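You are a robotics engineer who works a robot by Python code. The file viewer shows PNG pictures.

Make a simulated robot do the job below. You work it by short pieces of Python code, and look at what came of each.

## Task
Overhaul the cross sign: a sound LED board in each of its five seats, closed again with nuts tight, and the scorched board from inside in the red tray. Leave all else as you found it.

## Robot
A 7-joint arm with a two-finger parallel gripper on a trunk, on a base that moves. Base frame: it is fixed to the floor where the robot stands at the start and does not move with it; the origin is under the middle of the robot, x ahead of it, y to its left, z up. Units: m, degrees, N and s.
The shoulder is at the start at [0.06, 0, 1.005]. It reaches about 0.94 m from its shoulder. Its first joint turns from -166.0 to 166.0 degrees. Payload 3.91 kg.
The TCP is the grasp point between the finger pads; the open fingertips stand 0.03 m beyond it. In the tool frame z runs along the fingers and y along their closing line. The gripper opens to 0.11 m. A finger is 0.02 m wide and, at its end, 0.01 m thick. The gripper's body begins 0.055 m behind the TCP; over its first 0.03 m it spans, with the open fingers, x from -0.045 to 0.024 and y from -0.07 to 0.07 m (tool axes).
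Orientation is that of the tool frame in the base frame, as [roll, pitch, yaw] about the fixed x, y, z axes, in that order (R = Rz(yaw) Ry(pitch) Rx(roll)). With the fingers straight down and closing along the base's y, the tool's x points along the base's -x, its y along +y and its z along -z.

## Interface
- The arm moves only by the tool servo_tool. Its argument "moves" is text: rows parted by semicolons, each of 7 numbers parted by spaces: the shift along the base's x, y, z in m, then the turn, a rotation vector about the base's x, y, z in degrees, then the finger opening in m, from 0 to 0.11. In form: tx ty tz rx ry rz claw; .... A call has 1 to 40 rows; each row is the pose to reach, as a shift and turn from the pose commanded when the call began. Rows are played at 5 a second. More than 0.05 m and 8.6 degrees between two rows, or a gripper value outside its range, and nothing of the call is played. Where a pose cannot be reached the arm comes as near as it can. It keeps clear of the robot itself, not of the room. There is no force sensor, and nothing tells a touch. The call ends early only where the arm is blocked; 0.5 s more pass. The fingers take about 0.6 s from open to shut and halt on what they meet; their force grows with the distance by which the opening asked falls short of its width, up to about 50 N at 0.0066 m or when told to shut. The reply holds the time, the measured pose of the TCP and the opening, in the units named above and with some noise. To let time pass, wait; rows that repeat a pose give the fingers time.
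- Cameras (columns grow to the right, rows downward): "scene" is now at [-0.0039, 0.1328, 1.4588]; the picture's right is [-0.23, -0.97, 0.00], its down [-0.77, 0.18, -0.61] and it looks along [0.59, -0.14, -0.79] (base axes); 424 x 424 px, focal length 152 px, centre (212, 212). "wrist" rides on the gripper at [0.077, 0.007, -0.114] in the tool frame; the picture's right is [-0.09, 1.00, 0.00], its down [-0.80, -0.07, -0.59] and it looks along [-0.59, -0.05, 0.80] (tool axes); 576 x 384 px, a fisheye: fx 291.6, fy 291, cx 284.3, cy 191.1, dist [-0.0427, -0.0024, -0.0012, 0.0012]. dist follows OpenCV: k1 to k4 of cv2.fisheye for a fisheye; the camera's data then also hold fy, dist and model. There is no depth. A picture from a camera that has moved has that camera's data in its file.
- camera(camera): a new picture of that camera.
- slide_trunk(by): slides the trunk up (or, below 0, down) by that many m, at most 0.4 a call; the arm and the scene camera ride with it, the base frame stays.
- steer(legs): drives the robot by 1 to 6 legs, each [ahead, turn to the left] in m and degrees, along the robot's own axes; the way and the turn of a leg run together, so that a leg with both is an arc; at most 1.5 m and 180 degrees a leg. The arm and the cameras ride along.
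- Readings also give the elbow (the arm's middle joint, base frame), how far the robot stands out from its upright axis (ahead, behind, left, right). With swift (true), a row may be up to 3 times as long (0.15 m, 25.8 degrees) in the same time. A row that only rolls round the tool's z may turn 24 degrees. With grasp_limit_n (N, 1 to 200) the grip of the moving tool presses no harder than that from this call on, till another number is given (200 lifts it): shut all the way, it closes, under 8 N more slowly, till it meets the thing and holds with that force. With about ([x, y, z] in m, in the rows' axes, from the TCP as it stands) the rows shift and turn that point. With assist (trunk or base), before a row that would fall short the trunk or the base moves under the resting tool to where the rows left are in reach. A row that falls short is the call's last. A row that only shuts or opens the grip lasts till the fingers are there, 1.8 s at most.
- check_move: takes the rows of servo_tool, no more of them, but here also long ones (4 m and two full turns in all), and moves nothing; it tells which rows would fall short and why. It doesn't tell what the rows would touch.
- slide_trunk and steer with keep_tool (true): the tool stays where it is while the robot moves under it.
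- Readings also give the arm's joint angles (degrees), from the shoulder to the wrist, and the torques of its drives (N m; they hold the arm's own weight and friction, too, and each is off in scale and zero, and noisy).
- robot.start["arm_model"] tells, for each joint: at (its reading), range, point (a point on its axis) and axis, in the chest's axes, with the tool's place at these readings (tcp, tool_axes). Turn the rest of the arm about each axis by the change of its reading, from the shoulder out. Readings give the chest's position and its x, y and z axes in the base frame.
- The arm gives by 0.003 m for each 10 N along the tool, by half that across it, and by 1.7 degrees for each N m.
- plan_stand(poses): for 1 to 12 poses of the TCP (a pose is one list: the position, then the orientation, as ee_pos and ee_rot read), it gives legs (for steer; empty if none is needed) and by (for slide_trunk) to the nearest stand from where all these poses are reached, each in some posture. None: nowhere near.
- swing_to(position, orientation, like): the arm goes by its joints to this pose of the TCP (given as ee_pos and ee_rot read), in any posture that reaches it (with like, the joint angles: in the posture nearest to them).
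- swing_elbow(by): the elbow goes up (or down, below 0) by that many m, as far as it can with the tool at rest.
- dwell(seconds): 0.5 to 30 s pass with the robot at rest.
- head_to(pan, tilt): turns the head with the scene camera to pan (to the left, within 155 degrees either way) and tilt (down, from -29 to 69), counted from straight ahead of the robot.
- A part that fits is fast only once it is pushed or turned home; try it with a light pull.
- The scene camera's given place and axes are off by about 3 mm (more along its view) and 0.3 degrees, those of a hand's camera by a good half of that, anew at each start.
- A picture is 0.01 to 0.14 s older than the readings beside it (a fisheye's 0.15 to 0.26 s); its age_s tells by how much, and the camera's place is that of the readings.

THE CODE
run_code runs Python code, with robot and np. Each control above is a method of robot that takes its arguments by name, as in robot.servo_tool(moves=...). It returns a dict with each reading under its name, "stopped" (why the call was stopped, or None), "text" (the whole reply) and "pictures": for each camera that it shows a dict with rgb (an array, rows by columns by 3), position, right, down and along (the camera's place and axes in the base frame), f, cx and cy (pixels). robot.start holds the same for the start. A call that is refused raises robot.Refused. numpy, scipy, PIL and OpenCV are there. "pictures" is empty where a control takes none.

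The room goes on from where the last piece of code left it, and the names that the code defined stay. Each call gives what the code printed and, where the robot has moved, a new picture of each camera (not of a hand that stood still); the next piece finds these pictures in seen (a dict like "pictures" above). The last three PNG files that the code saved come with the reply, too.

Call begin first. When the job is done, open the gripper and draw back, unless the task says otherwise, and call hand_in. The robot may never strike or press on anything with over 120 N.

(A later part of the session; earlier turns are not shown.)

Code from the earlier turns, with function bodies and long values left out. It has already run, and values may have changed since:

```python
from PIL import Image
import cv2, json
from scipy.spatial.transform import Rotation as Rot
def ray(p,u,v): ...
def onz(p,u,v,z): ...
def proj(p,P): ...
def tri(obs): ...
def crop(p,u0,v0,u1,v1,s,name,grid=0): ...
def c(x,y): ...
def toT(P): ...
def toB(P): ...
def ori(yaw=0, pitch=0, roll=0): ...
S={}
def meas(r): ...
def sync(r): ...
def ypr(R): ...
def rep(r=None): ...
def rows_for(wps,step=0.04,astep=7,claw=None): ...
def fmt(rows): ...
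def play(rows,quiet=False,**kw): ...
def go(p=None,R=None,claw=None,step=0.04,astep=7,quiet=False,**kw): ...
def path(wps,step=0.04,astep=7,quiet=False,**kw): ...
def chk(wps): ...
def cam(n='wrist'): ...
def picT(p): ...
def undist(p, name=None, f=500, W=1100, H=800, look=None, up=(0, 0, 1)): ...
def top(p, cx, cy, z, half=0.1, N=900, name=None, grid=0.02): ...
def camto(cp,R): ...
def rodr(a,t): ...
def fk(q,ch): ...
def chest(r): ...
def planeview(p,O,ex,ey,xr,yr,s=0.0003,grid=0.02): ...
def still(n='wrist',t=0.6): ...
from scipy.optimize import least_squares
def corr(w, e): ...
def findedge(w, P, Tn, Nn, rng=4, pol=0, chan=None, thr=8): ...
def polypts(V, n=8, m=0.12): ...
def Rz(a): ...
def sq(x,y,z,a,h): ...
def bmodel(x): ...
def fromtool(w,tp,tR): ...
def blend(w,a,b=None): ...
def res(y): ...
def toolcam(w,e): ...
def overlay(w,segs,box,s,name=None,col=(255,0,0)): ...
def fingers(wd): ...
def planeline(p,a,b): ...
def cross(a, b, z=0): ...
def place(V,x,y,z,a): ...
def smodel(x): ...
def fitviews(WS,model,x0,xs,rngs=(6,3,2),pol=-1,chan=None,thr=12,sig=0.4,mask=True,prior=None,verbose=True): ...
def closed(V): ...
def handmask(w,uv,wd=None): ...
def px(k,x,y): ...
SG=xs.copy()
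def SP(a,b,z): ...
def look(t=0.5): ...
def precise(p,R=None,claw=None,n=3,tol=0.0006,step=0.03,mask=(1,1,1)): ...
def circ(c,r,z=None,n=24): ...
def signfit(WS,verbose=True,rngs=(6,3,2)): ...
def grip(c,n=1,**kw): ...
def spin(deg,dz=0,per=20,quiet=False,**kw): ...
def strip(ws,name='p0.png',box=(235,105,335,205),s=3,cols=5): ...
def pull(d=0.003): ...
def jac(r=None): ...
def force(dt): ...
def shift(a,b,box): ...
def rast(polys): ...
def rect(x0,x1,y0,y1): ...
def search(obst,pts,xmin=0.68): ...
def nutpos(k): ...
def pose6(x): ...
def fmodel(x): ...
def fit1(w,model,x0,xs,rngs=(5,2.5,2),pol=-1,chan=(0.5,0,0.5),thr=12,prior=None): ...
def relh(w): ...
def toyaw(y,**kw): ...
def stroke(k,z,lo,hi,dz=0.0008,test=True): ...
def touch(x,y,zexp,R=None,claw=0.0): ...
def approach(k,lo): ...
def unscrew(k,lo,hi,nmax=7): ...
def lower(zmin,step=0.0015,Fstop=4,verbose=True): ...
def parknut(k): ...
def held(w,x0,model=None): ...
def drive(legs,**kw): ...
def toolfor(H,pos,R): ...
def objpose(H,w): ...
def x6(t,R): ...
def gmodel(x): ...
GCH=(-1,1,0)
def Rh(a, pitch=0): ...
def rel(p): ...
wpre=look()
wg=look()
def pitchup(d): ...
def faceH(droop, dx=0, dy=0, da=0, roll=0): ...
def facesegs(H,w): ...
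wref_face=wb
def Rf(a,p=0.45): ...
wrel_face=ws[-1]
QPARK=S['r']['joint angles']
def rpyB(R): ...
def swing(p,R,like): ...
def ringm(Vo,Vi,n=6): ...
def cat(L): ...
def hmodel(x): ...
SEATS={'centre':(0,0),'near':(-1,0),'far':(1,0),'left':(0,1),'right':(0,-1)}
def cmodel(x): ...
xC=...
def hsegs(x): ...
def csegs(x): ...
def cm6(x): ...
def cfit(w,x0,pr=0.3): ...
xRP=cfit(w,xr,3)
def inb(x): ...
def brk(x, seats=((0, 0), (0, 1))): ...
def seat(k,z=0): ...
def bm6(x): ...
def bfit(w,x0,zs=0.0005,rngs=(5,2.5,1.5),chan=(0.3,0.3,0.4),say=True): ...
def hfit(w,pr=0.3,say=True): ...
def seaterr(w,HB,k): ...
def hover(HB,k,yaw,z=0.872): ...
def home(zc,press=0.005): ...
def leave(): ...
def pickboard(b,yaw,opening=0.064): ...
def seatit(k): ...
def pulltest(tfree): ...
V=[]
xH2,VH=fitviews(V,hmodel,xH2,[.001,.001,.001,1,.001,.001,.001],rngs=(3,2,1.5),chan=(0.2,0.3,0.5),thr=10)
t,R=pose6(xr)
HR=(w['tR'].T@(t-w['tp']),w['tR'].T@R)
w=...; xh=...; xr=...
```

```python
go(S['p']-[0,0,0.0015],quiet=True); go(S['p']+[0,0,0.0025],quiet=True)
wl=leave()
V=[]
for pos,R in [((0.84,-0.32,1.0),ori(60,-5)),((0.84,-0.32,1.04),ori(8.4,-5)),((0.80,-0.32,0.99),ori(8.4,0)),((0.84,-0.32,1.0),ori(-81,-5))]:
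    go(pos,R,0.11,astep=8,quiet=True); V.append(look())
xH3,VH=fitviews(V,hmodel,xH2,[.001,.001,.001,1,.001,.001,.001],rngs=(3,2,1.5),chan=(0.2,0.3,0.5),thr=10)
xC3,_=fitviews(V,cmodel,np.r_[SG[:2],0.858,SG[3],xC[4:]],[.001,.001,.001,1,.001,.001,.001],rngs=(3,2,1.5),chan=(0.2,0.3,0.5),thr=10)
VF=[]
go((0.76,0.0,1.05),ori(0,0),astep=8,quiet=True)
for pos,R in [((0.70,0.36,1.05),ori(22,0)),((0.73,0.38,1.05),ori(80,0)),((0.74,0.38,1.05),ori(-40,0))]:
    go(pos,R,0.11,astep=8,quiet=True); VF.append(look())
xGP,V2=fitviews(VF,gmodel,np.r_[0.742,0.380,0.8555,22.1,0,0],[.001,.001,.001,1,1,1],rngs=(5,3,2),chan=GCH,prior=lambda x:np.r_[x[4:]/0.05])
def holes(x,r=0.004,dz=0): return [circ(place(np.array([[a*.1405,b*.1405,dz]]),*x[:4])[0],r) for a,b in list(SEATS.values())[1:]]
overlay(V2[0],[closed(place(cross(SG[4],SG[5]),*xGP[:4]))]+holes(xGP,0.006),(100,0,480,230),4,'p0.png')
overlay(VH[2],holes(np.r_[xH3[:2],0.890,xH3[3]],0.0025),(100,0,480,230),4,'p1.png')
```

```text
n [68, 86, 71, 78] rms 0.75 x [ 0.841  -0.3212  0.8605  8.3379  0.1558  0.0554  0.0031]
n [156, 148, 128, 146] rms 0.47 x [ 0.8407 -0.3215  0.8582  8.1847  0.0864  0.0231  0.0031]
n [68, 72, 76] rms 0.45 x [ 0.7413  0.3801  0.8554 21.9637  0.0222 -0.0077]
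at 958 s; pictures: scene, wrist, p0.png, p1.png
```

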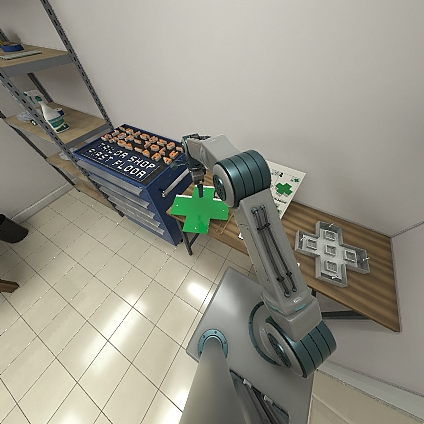

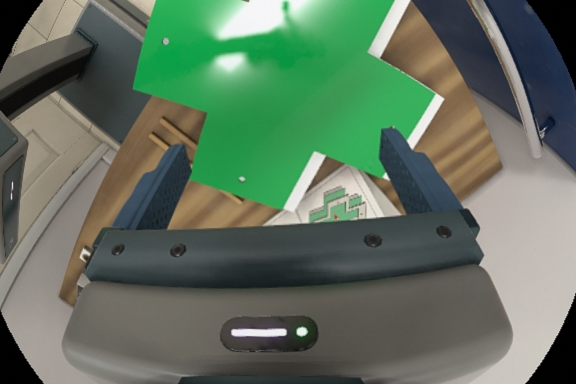

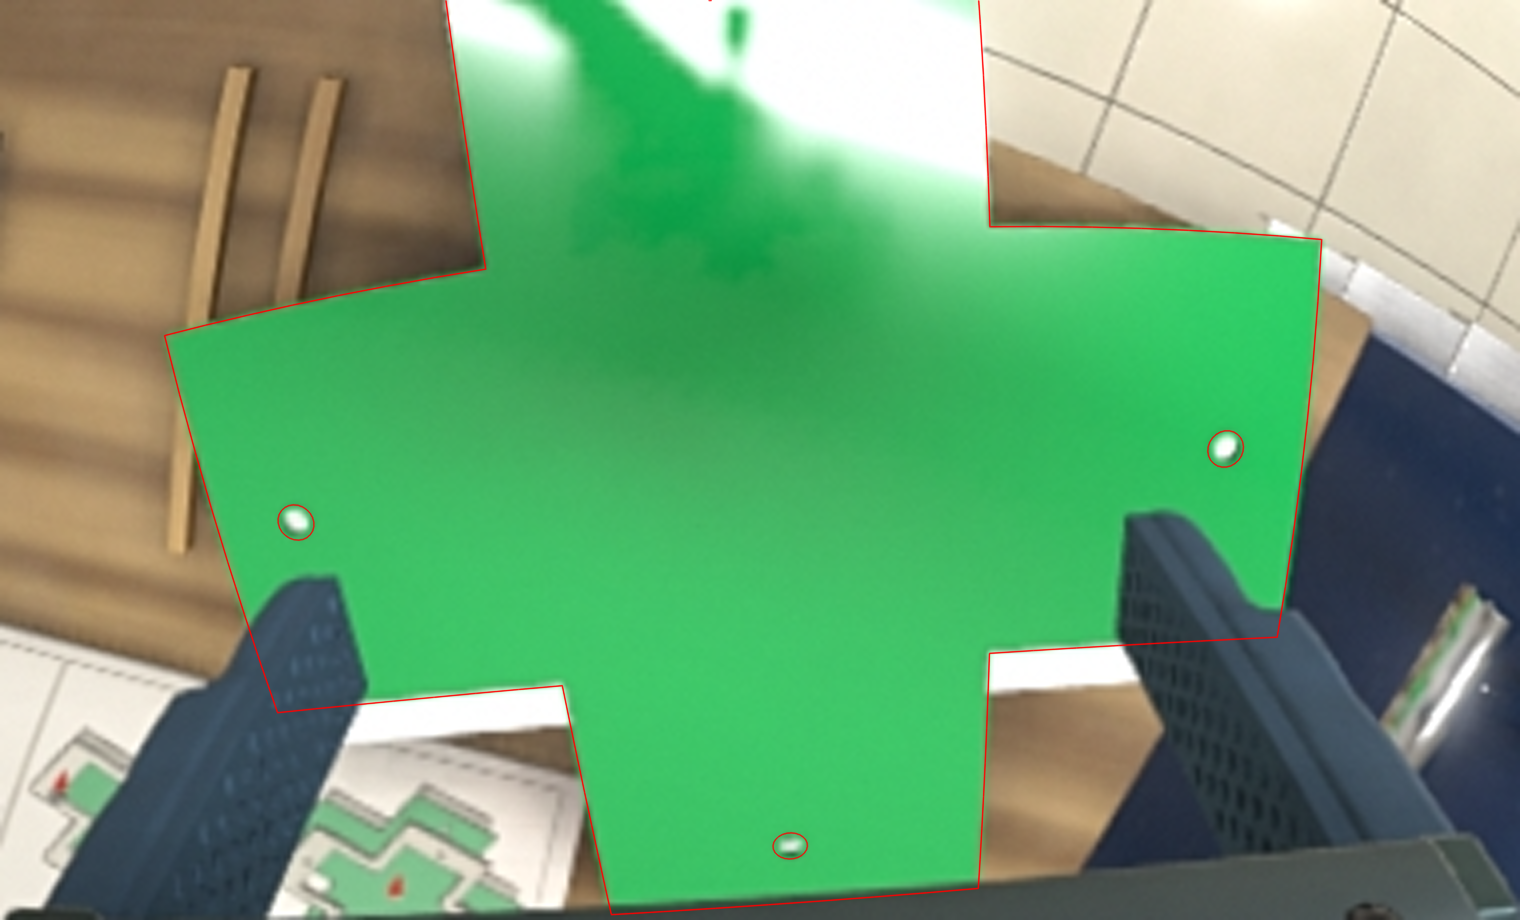

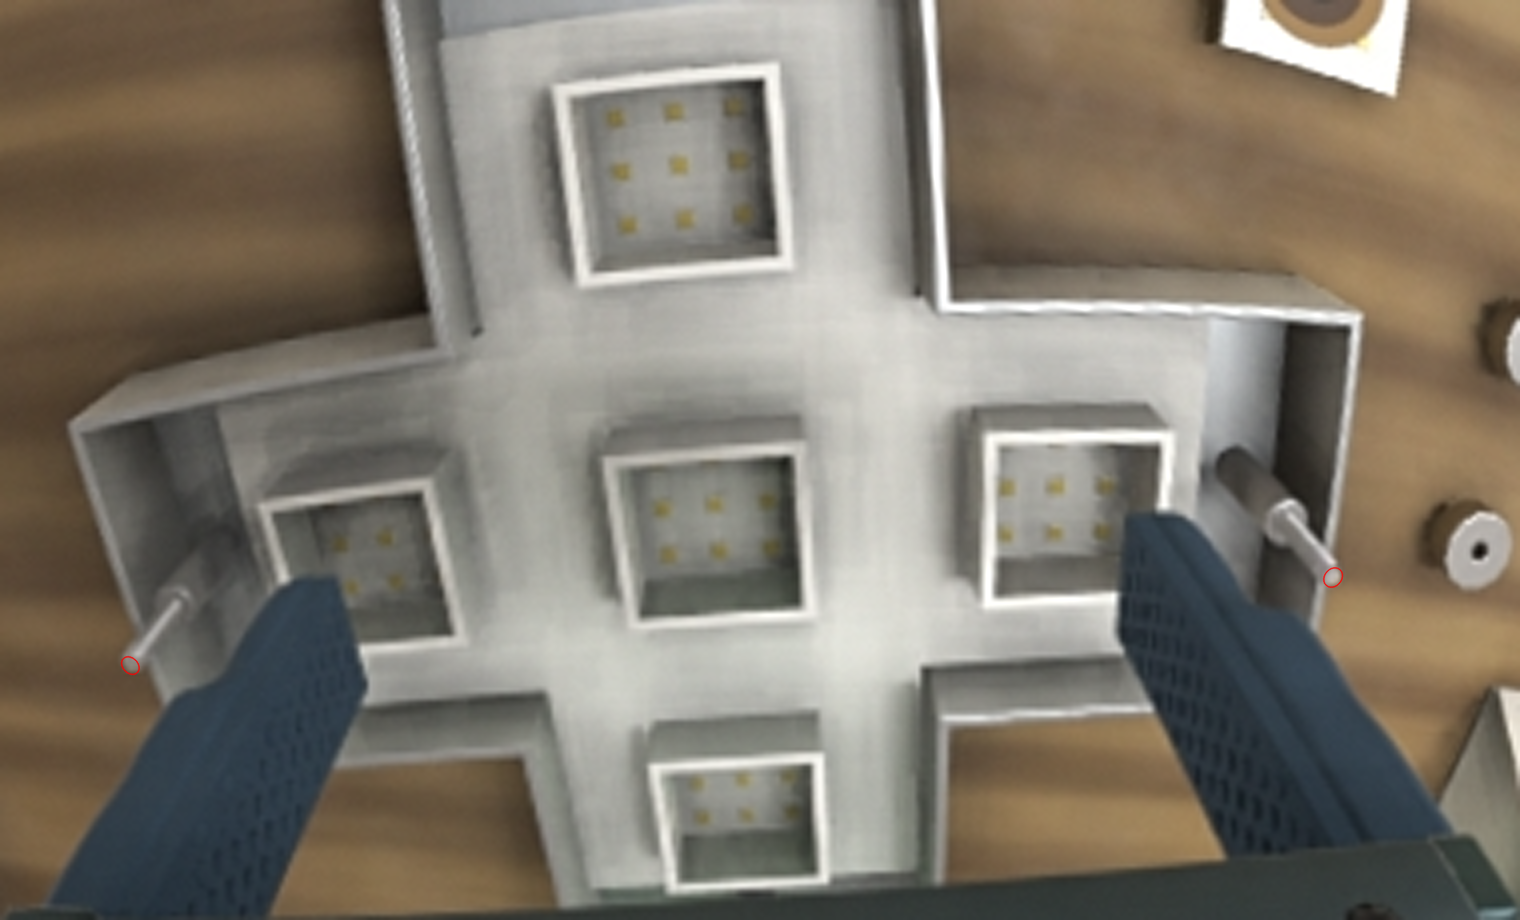

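```python
SG[0],SG[1],SG[3]=0.841,-0.3213,8.33
go((0.72,0.1,1.13),ori(0,0),0.016,astep=8,quiet=True)
drive([[-0.395,0]])
r=robot.slide_trunk(by=-0.18); sync(r); print(chest(r)[0])
def GPp(a,b,z): return np.array([xGP[0],xGP[1],0])+Rz(xGP[3])@[a,b,0]+[0,0,z]
print(QPARK)
swing(GPp(-0.33,0,0.95),Rh(xGP[3]),QPARK)
robot.head_to(pan=15,tilt=38)
```

```text
chest [-0.0737 -0.1373  1.1252] -0.5 None
t 962.4 p [0.3233 0.1017 1.1301] ypr [-0.3  0.1  0. ] err [0. 0. 0.] w 0.0163 q [-37.5, 9.3, -2.1, 113.8, 0.4, 56.6, 35.1] tq [-0.55, -11.76, 0.1, -6.31, -0.14, -0.08, 0.03] stop None
[-0.0751 -0.1375  0.9448]
[-9.4, 69.3, 51.3, 95.3, 8.1, -72.3, 40.1]
t 968.8 p [0.434  0.2573 0.9514] ypr [-68.    0.1  90.1] err [0. 0. 0.] w 0.0163 q [-11.2, 42.3, 49.0, 124.2, 25.0, -81.7, 52.1] tq [-1.13, -15.54, 4.8, -3.86, -0.77, -1.05, 0.02] stop None
[ 0.249  -0.0569  1.2128]
at 970 s; pictures: scene, wrist
```

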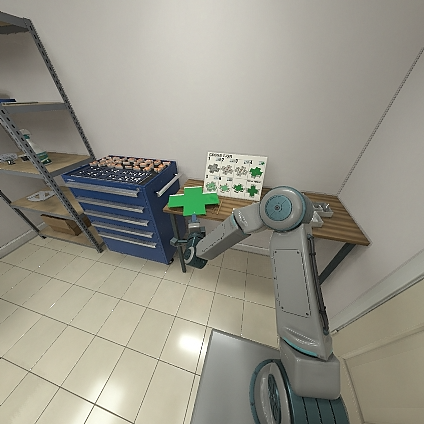

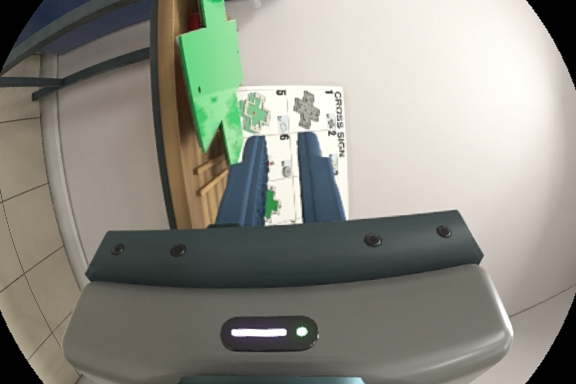

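```python
def relG(w): return np.r_[(w['tp']-GPp(0,0,0))@Rz(xGP[3]),np.degrees(np.arctan2(w['tR'][1,2],w['tR'][0,2]))-xGP[3]]
go(GPp(-0.25,0,0.8555),Rh(xGP[3]),step=0.02,quiet=True)
precise(GPp(-0.21,0,0.8555),n=1,step=0.01)
w=precise(GPp(-0.1872,0,0.8555),n=3,step=0.005); print(relG(w))
def Lcrop(ws,box,s): return np.hstack([cv2.resize(np.ascontiguousarray(w['rgb'][box[1]:box[3],box[0]:box[2]]),None,fx=s,fy=s,interpolation=cv2.INTER_CUBIC) for w in ws])
sgs=[closed(place(cross(SG[4],SG[5]),xGP[0],xGP[1],z,xGP[3])) for z in(0.8565,)]
Image.fromarray(np.hstack([Lcrop([wpre,wrel_face,w],(245,0,315,170),6),overlay(w,sgs,(245,0,315,170),6)])).save('p0.png')
```

```text
at [0.5464 0.3011 0.8546] err [-0.1 -0.4 -0.9] ypr [-67.9   0.1  90. ] q [-15.9, 61.2, 39.8, 100.4, 13.1, -73.8, 51.1] w 0.0163
at [0.567  0.3101 0.8553] err [-0.7  0.  -0.2] ypr [-67.8   0.1  90. ] q [-16.5, 62.4, 39.4, 95.8, 12.9, -70.6, 50.5] w 0.0163
[-0.1878  0.0003  0.8553  0.2196]
at 979 s; pictures: scene, wrist, p0.png
```

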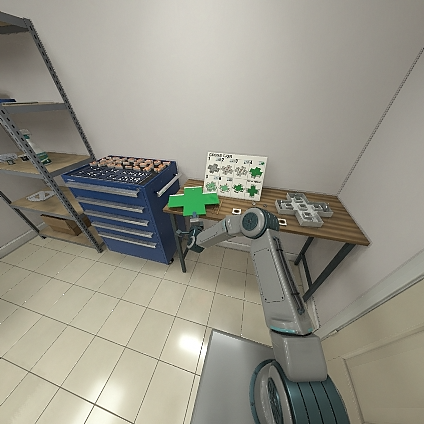

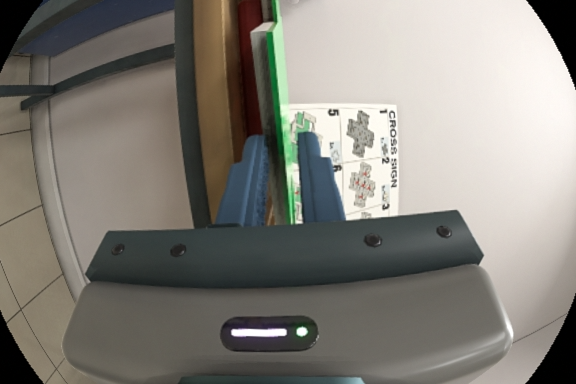

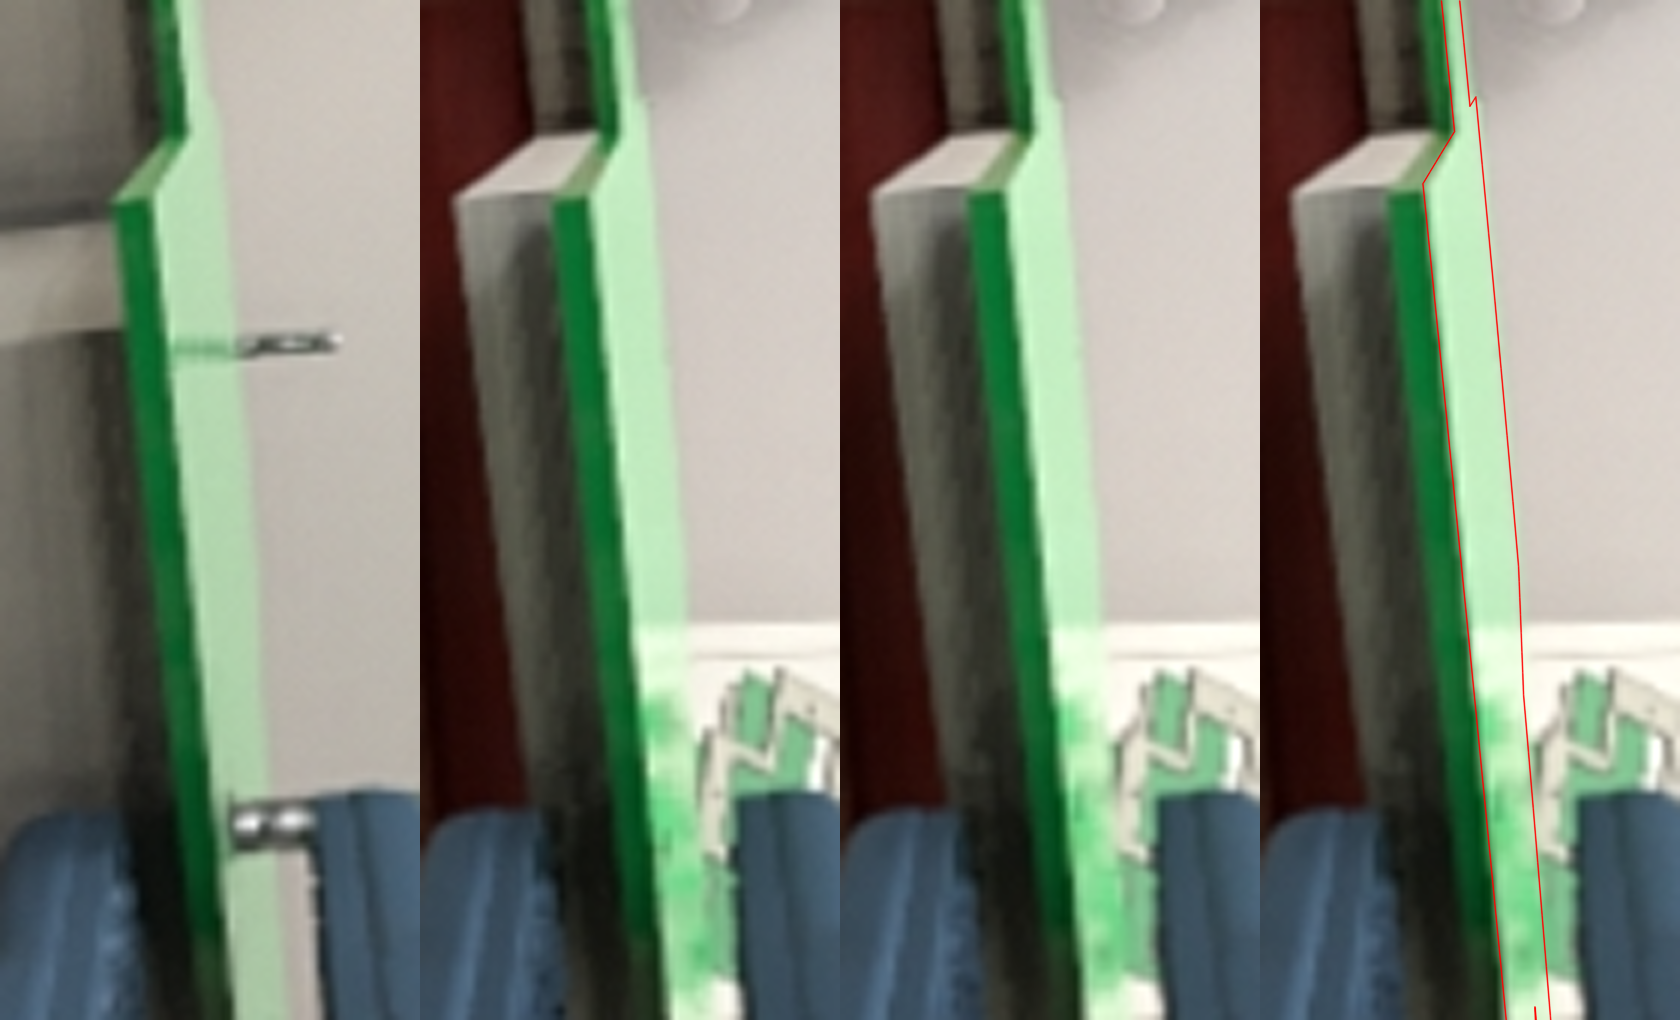

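```python
for nm,box in[('poster',(325,108,395,200)),('frame corner',(246,15,268,45)),('tray end',(235,140,246,165)),('face corner',(264,24,276,42))]:
    print(nm,shift(wrel_face,w,box))
go(S['p']+Rz(xGP[3])@[0.0006,0.0003,0],quiet=True)
w=look(); print(relG(w))
for nm,box in[('poster',(325,108,395,200)),('frame corner',(246,15,268,45)),('face corner',(264,24,276,42))]:
    print(nm,shift(wrel_face,w,box))
grip(0.008,1,quiet=True); grip(0.0,3); wg2=look(); print(relG(wg2)); tq=np.array(S['r']['joint torques'])
for nm,box in[('poster',(325,108,395,200)),('frame corner',(246,15,268,45)),('face corner',(264,24,276,42))]:
    print(nm,shift(wrel_face,wg2,box))
a0=np.degrees(np.arctan2(S['R'][1,2],S['R'][0,2]))
go(S['p']+[0,0,0.004],Rh(a0,1.8),step=0.001,astep=0.4,quiet=True); go(S['p']+[0,0,0.008],Rh(a0,2.35),step=0.002,astep=0.4,quiet=True)
w=look(); print(relG(w),w['wd'])
Image.fromarray(Lcrop([wg,wg2,wref_face,w],(255,0,305,150),7)).save('p0.png')
```

```text
poster [-0.6871 -0.1901]
frame corner [-0.7008 -0.5906]
tray end [-0.3653 -0.0212]
face corner [-0.7299 -0.9515]
[-0.1858  0.0005  0.856   0.1934]
poster [-0.4431  0.0876]
frame corner [-0.4725 -0.5839]
face corner [-0.4185 -0.8152]
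t 981.9 p [0.5688 0.3117 0.8559] ypr [-68.    0.1  90.1] err [ 1.7  0.6 -1.3] w 0.0023 q [-16.6, 62.6, 39.4, 95.4, 12.8, -70.4, 50.4] tq [-0.86, -20.29, 5.64, -3.3, -0.6, -0.62, 0.03] stop None
[-0.1856  0.0008  0.8561  0.1368]
poster [-0.7476  0.3143]
frame corner [-0.7361  0.0322]
face corner [-0.5876  0.0043]
[-0.1861  0.0002  0.8665 -0.0665] 0.0023
at 985 s; pictures: scene, wrist, p0.png
```

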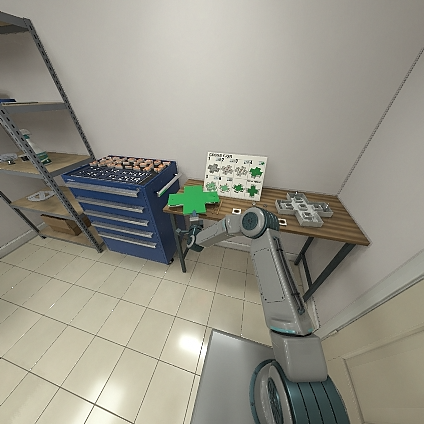

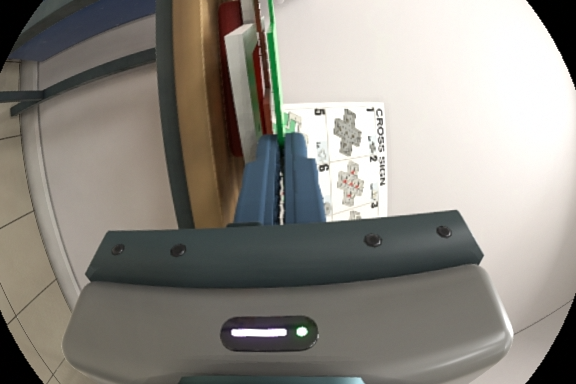

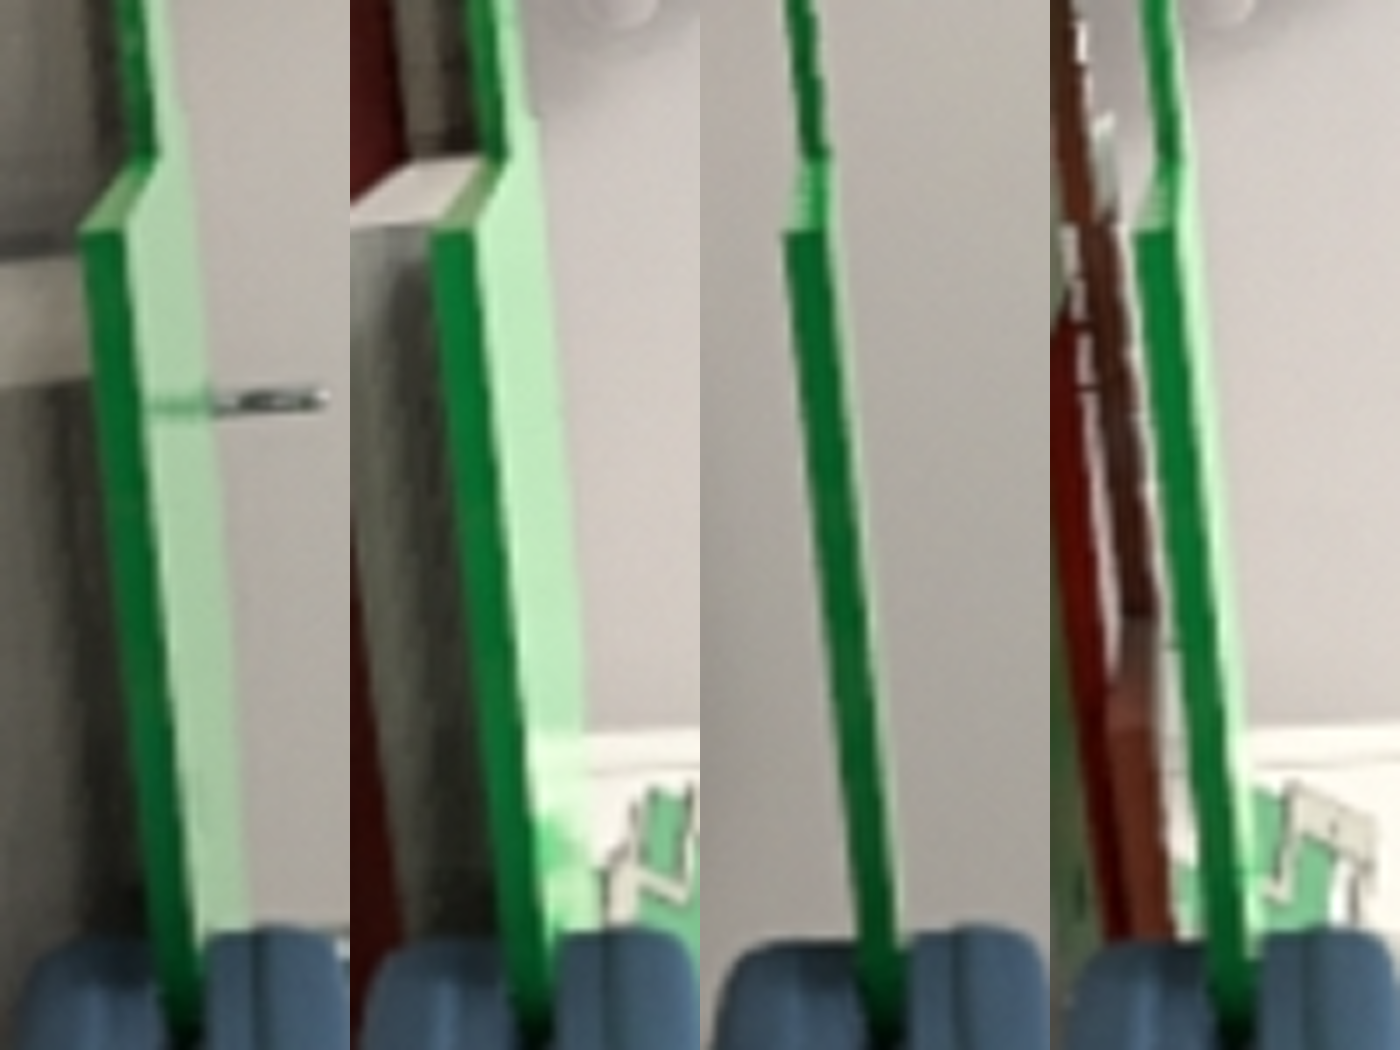

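```python
HG=faceH(1.55,dx=-0.001)
path([toolfor(HG,(0.738,0.371,0.90),Rf(22)),toolfor(HG,(0.735,0.365,0.94),Rf(22))],step=0.005,quiet=True)
for wp in [toolfor(HG,(0.735,0.12,0.94),Rf(17)),toolfor(HG,(0.735,-0.1,0.94),Rf(12)),toolfor(HG,(0.74,-0.31,0.94),Rf(9))]:
    go(*wp,step=0.008,astep=2); print(toT(S['r']['elbow']))
print(wref_face['tp'],ypr(wref_face['tR']))
go(wref_face['tp']+[0.0005,0,0.0007],Rh(8.4,3.1),step=0.006,astep=1); w=look(); print(w['tp'],ypr(w['tR']))
robot.head_to(pan=-15,tilt=38)
Image.fromarray(Lcrop([wref_face,w],(80,0,320,230),3.5)).save('p0.png')
```

```text
t 995.7 p [0.5583 0.0653 0.9375] ypr [-72.9   0.   91.9] err [ 1.5 -1.3 -0.4] w 0.0024 q [11.5, 40.3, 39.1, 125.4, 1.8, -71.5, 65.3] tq [-0.67, -17.55, 5.07, -5.24, -0.97, -2.11, 0.01] stop None
[ 0.2527 -0.1695  1.2156]
t 1001.5 p [ 0.5532 -0.1393  0.9375] ypr [-77.8  -0.2  91.8] err [ 0.3 -1.6 -0.4] w 0.0024 q [34.2, 35.0, 32.0, 131.4, -20.7, -69.0, 79.8] tq [-0.9, -16.19, 4.04, -4.55, -0.42, -2.12, 0.02] stop None
[ 0.1984 -0.2595  1.237 ]
t 1007.2 p [ 0.5583 -0.338   0.9359] ypr [-81.1  -0.3  91.9] err [ 2.2  0.1 -2. ] w 0.0024 q [51.4, 38.2, 23.9, 118.9, -46.4, -63.8, 97.6] tq [-0.05, -18.43, 3.77, -5.45, 0.06, -2.07, 0.06] stop None
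[ 0.1609 -0.3345  1.2208]
[ 0.6571 -0.3482  0.9366] [-81.6195   0.0123  92.7006]
t 1011.1 p [ 0.6597 -0.3481  0.9371] ypr [-81.6  -0.3  92.8] err [ 2.1  0.  -0.2] w 0.0024 q [44.6, 47.4, 24.9, 99.6, -44.8, -54.5, 100.2] tq [-0.37, -21.84, 4.86, -6.4, 0.09, -2.05, 0.05] stop None
[ 0.6595 -0.3489  0.9367] [-81.709   -0.3408  92.8314]
at 1013 s; pictures: scene, wrist, p0.png
```

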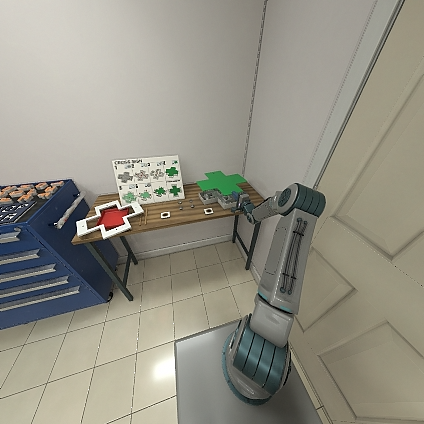

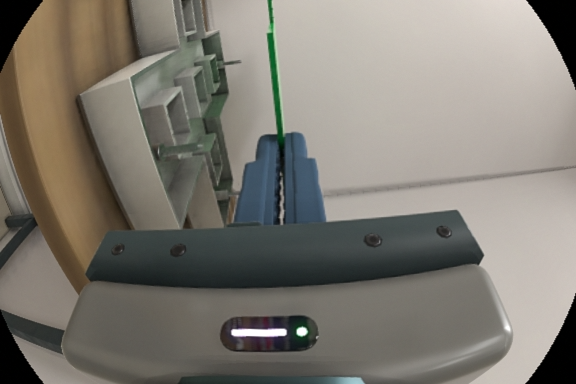

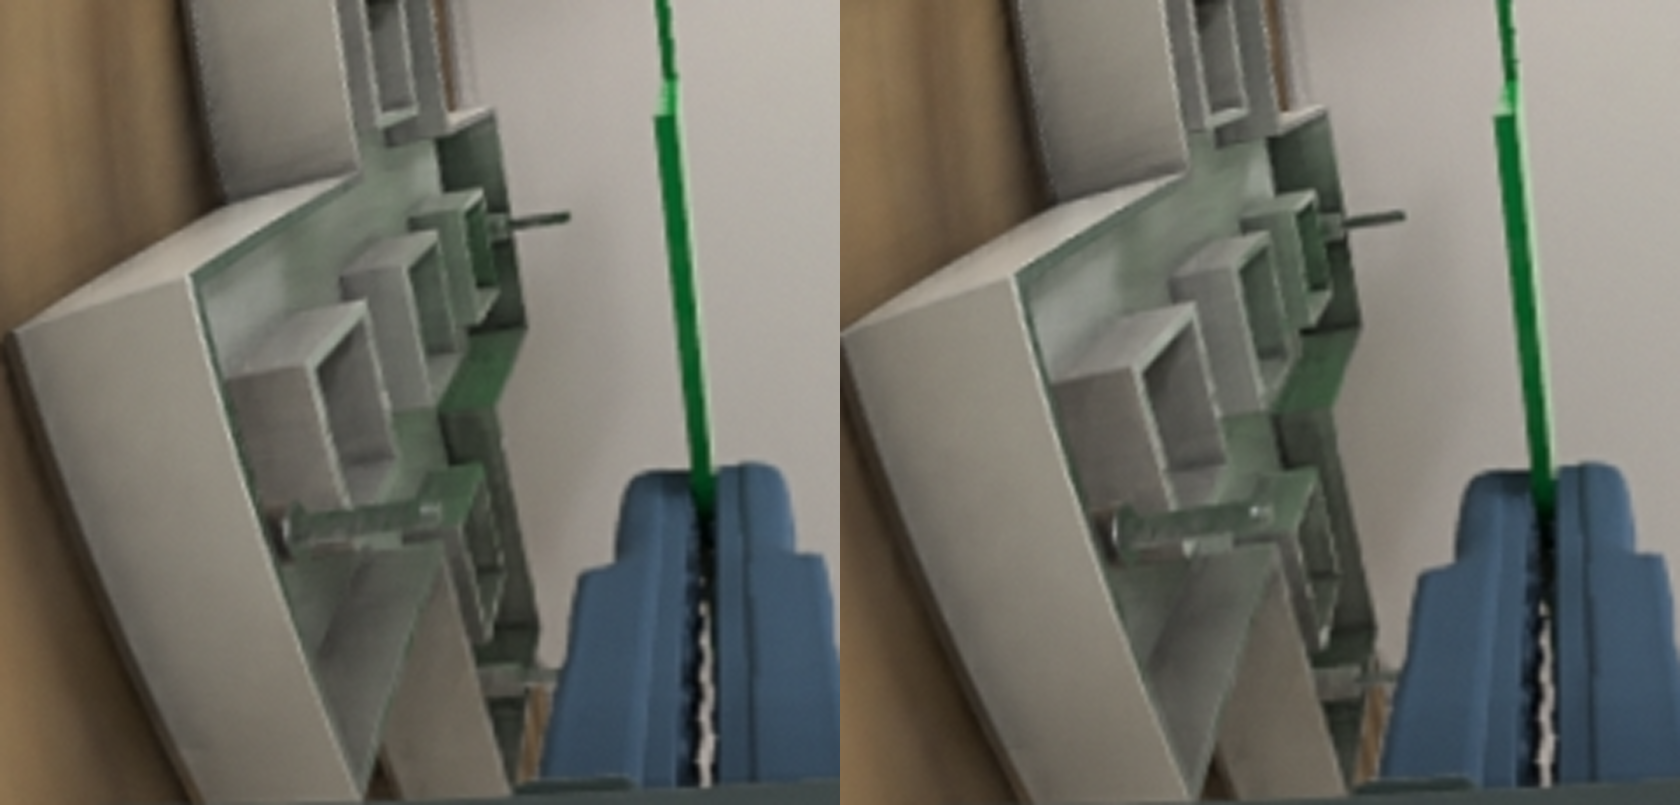

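```python
def edges(L,n=6):
    P=[];T=[];N=[]
    for a,b,nn in L:
        a=np.array(a,float);b=np.array(b,float);t=(b-a)/np.linalg.norm(b-a)
        for f in np.linspace(0,1,n): P.append(a+f*(b-a));T.append(t);N.append(nn)
    return np.array(P),np.array(T),np.array(N,float)
A_,B_=0.1557,0.0554
def studedges(a,b,z0,z1):
    v=np.array([a+0.30,b-0.078,0]);v/=np.linalg.norm(v);n=np.cross([0,0,1],v)
    return [(np.array([a,b,z0])+s*0.0025*n,np.array([a,b,z1])+s*0.0025*n,s*n) for s in(-1,1)]
EL=[((-A_,B_,.828),(-A_,B_,.855),(0,1,0)),((-B_,B_,.83),(-B_,B_,.855),(0,1,0))]+studedges(.1405,0,.872,.886)
ELrim=[((-A_,.045,.862),(-A_,-.02,.862),(0,0,1)),((-.15,B_,.862),(-.07,B_,.862),(0,0,1)),((A_,.045,.862),(A_,-.045,.862),(0,0,1))]
def sidefit(w,EL,show=None,rngs=(3,2)):
    P,T,N=edges(EL)
    def m(x):
        R=Rz(x[3]);return P@R.T+[x[0],x[1],x[2]],T@R.T,N@R.T
    x0=np.array([SG[0],SG[1],0,SG[3]]);x=x0.copy()
    for rng in rngs:
        uv,n,ok=findedge(w,*m(x),rng=rng,pol=0,thr=5)
        res=lambda x:np.r_[((proj(w,m(x)[0])-uv)*n).sum(1)[ok]/0.4,(x[:3]-x0[:3])/0.001,(x[3]-x0[3])/0.15]
        x=least_squares(res,x,loss='soft_l1',x_scale=[.001,.001,.001,1]).x
    r=np.where(ok,((proj(w,m(x)[0])-uv)*n).sum(1),np.nan).reshape(-1,6)
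    print('housing rel mm',((x[:3]-x0[:3])@Rz(SG[3])*1000).round(1),'deg %.2f'%(x[3]-x0[3]),'res',np.nanmedian(r,1).round(1),ok.reshape(-1,6).sum(1))
    return x
HOLES={'near':(-.1405,0),'far':(.1405,0),'left':(0,.1405),'right':(0,-.1405)}
def holeerr(w,H,x):
    t,R=objpose(H,w); out={}
    for k,(a,b) in HOLES.items():
        h=t+R@[a,b,0]; s_=np.array([x[0],x[1],0])+Rz(x[3])@[a,b,0]
        out[k]=np.r_[((s_-h)@Rz(SG[3]))[:2]*1000,h[2]]
    print('  stud-hole mm',{k:(round(float(v[0]),1),round(float(v[1]),1),round(float(v[2]),4)) for k,v in out.items()}); return out
H0=faceH(0); H1=faceH(1.9)
print('seated ref'); x=sidefit(wg,EL); holeerr(wg,H0,x)
print('lifted ref'); x=sidefit(wref_face,EL+ELrim); holeerr(wref_face,H1,x)
print('now'); x=sidefit(w,EL+ELrim); holeerr(w,HG,x)
go(S['p']+[-0.0008,0.0003,-0.036],Rh(8.45,2.0)@Rot.from_euler('z',0.3,degrees=True).as_matrix(),step=0.004,astep=0.5,quiet=True); w=look(); print(w['tp'],ypr(w['tR']))
x=sidefit(w,EL+ELrim); he=holeerr(w,HG,x)
def holelines(w,H):
    t,R=objpose(H,w); return [[t+R@[a,b,0],t+R@[a,b,0]-[0,0,.03]] for a,b in HOLES.values()]
overlay(w,holelines(w,HG),(180,0,330,220),5,'p0.png')
```

```text
seated ref
housing rel mm [-0.3  1.   0. ] deg 0.26 res [ 0.2 -0.2 -0.1 -0.1] [5 6 6 6]
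  stud-hole mm {'near': (-0.5, -0.1, 0.8639), 'far': (-0.5, 0.4, 0.8634), 'left': (-0.8, 0.1, 0.8637), 'right': (-0.2, 0.1, 0.8635)}
lifted ref
housing rel mm [ 2.   0.3 -0. ] deg 0.27 res [ 0.4 -0.1 -0.   0.  -0.1  0.1  0.2] [5 6 6 6 6 6 6]
  stud-hole mm {'near': (0.9, 0.6, 0.9381), 'far': (0.9, 1.7, 0.942), 'left': (0.4, 1.1, 0.94), 'right': (1.5, 1.1, 0.9401)}
now
housing rel mm [ 2.2  0.5 -1.1] deg 0.18 res [ 0.5 -0.1 -0.  -0.  -0.1  0.1  0.2] [5 6 6 6 6 6 6]
  stud-hole mm {'near': (-0.1, 2.1, 0.9384), 'far': (-0.1, 3.2, 0.9447), 'left': (-0.6, 2.7, 0.9424), 'right': (0.5, 2.7, 0.9407)}
[ 0.6578 -0.3485  0.9   ] [-81.8347  -0.2615  91.6996]
housing rel mm [ 1.2  0.6 -0.4] deg 0.10 res [ 0.3 -0.1  0.1  0.1 -0.2  0.1  0.3] [6 6 6 6 6 6 6]
  stud-hole mm {'near': (0.4, 1.9, 0.9007), 'far': (0.4, 3.2, 0.9015), 'left': (-0.2, 2.5, 0.9018), 'right': (1.1, 2.5, 0.9005)}
at 1016 s; pictures: scene, wrist, p0.png
```

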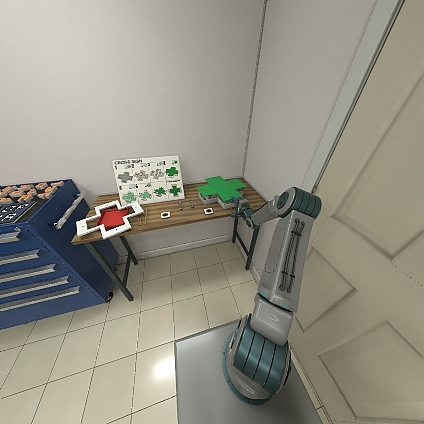

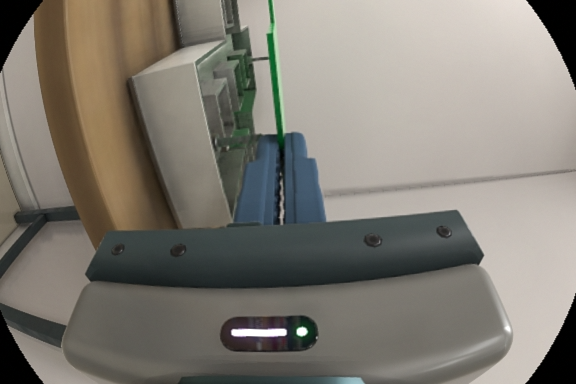

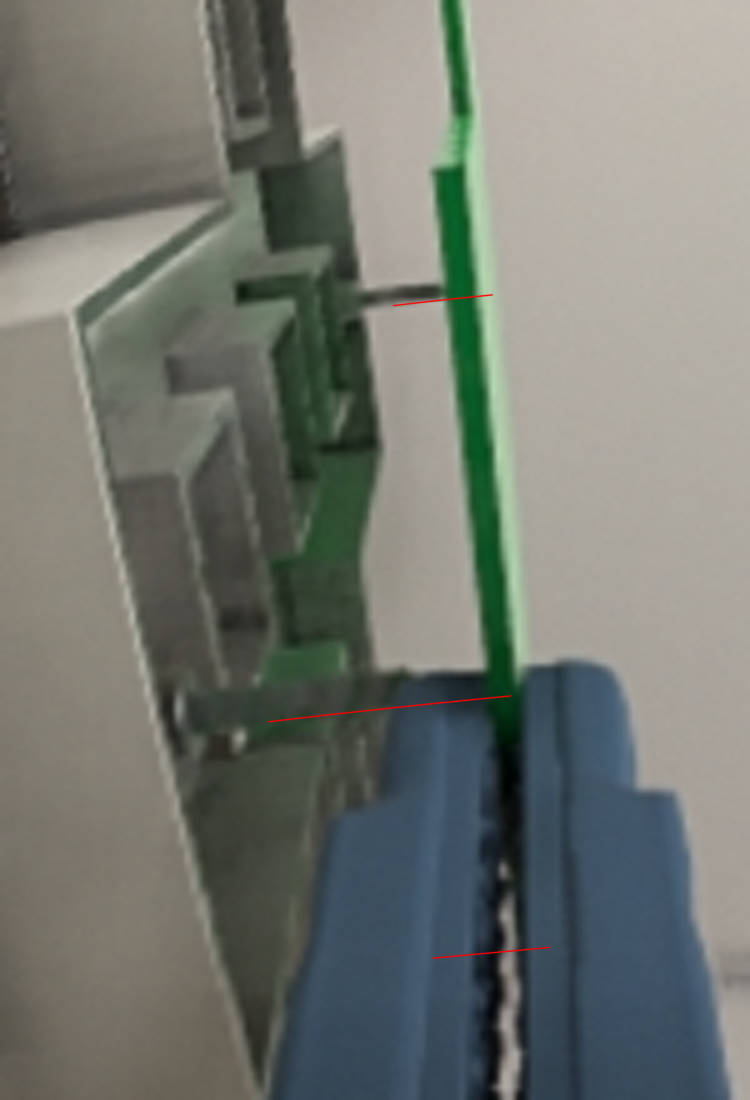

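```python
def align(H,fitf,n=5,tol=0.5,gain=0.7):
    for i in range(n):
        w=look(); he=holeerr(w,H,fitf(w))
        E=np.array([v[:2] for v in he.values()])
        if np.abs(E).max()<tol: break
        c_=E.mean(0)/1000; da=np.degrees(((he['far'][1]-he['near'][1])+(he['right'][0]-he['left'][0]))/2/281)
        t,R=objpose(H,w); arm=w['tp']-t
        d=Rz(SG[3])@[c_[0],c_[1],0]+(Rz(da)@arm-arm)
        go(S['p']+gain*d,Rz(gain*da)@S['R'],quiet=True)
    return w,he
ff=lambda w: sidefit(w,EL+ELrim)
go(S['p']-[0,0,0.005],step=0.002,quiet=True)
w,he=align(HG,ff,6,0.6); tq=np.array(S['r']['joint torques']); print(w['tp'],tq)
overlay(w,holelines(w,HG),(180,0,330,220),5,'p0.png')
```

```text
housing rel mm [ 1.8 -0.2  0.3] deg 0.13 res [ 0.2 -0.1  0.1  0.1 -0.2 -0.   0.4] [6 6 6 6 6 6 6]
  stud-hole mm {'near': (0.3, 1.0, 0.8968), 'far': (0.3, 2.4, 0.8976), 'left': (-0.4, 1.7, 0.8978), 'right': (1.0, 1.7, 0.8966)}
housing rel mm [ 1.1 -0.   0.6] deg 0.27 res [ 0.1 -0.1  0.   0.1 -0.3  0.1  0.3] [5 6 6 6 6 6 6]
  stud-hole mm {'near': (0.9, 0.5, 0.8969), 'far': (0.9, -0.5, 0.8991), 'left': (1.4, 0.0, 0.8988), 'right': (0.4, 0.0, 0.8973)}
housing rel mm [1.6 0.5 0.2] deg 0.17 res [ 0.2 -0.2 -0.   0.  -0.3  0.1  0.5] [5 6 6 6 6 6 6]
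  stud-hole mm {'near': (0.3, -0.5, 0.897), 'far': (0.3, -1.7, 0.899), 'left': (0.9, -1.1, 0.8989), 'right': (-0.3, -1.1, 0.8971)}
housing rel mm [ 0.6  0.7 -0. ] deg 0.17 res [ 0.2 -0.1 -0.   0.  -0.1  0.1  0.3] [6 6 6 6 6 6 6]
  stud-hole mm {'near': (-1.7, 0.5, 0.8962), 'far': (-1.7, 1.9, 0.8978), 'left': (-2.3, 1.2, 0.8986), 'right': (-1.0, 1.2, 0.8954)}
housing rel mm [ 0.7 -0.6  0.3] deg 0.20 res [ 0.1 -0.2  0.1  0.2 -0.2  0.1  0.3] [5 6 6 6 6 6 6]
  stud-hole mm {'near': (-0.4, 1.0, 0.8963), 'far': (-0.4, 2.5, 0.8979), 'left': (-1.1, 1.8, 0.8986), 'right': (0.3, 1.8, 0.8955)}
housing rel mm [1.2 0.4 0.3] deg 0.19 res [ 0.2 -0.2 -0.   0.  -0.2  0.1  0.4] [5 6 6 6 6 6 6]
  stud-hole mm {'near': (0.2, -0.1, 0.897), 'far': (0.2, -1.0, 0.8982), 'left': (0.6, -0.5, 0.8988), 'right': (-0.3, -0.5, 0.8964)}
[ 0.6579 -0.3473  0.8961] [ -0.61 -22.92   5.14  -5.86   0.11  -2.17   0.04]
at 1023 s; pictures: scene, wrist, p0.png
```

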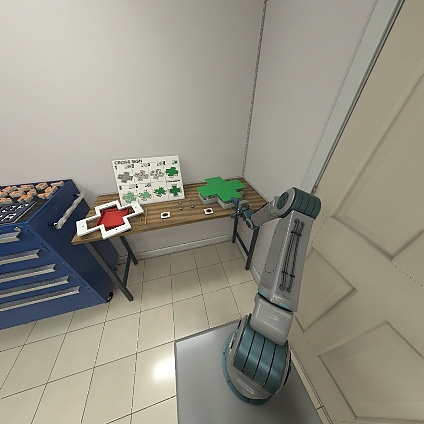

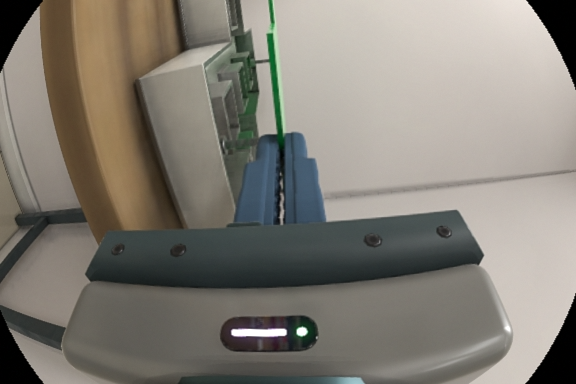

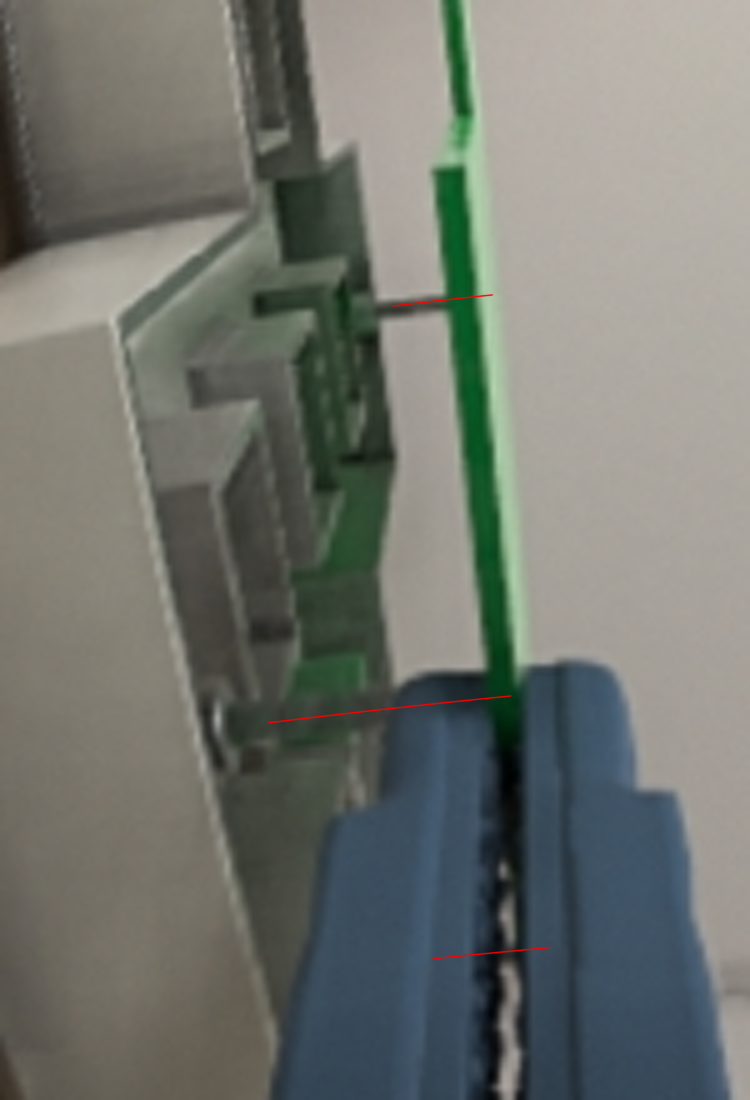

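```python
ws=[]
for i in range(4):
    go(S['p']-[0,0,0.0025],quiet=True); w=look(); ws.append(w); he=holeerr(w,HG,sidefit(w,EL+ELrim))
    t=np.array(S['r']['joint torques']); F=force(t-tq); print('   z %.4f F'%w['tp'][2],F.round(1),'dq6 %.2f'%(t-tq)[5],'pitch %.2f'%np.degrees(np.arcsin(w['tR'][2,2])))
    if F[2]<-5: break
Image.fromarray(Lcrop(ws,(235,0,315,160),5)).save('p0.png')
```

```text
housing rel mm [ 1.2 -0.2  0.1] deg 0.16 res [ 0.2 -0.1  0.   0.  -0.3  0.2  0.4] [5 6 4 5 6 6 6]
  stud-hole mm {'near': (0.7, -0.3, 0.8935), 'far': (0.7, -1.1, 0.8945), 'left': (1.1, -0.7, 0.8952), 'right': (0.3, -0.7, 0.8928)}
   z 0.8927 F [-0.   0.1  0.1] dq6 0.00 pitch 1.77
housing rel mm [ 1.2  0.  -0.7] deg 0.18 res [ 0.2 -0.1  0.1  0.1 -0.3  0.2  0.5] [5 6 4 4 6 5 6]
  stud-hole mm {'near': (0.1, -0.1, 0.8903), 'far': (0.1, -0.9, 0.8914), 'left': (0.5, -0.5, 0.892), 'right': (-0.3, -0.5, 0.8896)}
   z 0.8894 F [-0.3  0.1  0.1] dq6 0.01 pitch 1.77
housing rel mm [1.1 0.  0.3] deg 0.15 res [ 0.1 -0.1 -0.   0.  -0.4  0.   0.4] [5 6 3 3 6 6 6]
  stud-hole mm {'near': (-0.3, 0.1, 0.8887), 'far': (-0.3, -0.8, 0.8899), 'left': (0.1, -0.4, 0.8904), 'right': (-0.7, -0.4, 0.8882)}
   z 0.8878 F [-0.6  0.   0.1] dq6 -0.01 pitch 1.80
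housing rel mm [1.1 0.1 0. ] deg 0.17 res [ 0.1 -0.1 -0.   0.1 -0.2  0.1  0.5] [5 6 3 2 5 6 6]
  stud-hole mm {'near': (-0.6, 0.2, 0.886), 'far': (-0.6, -0.6, 0.887), 'left': (-0.2, -0.2, 0.8877), 'right': (-1.0, -0.2, 0.8853)}
   z 0.8851 F [0.1 0.1 0. ] dq6 0.02 pitch 1.76
at 1027 s; pictures: scene, wrist, p0.png
```

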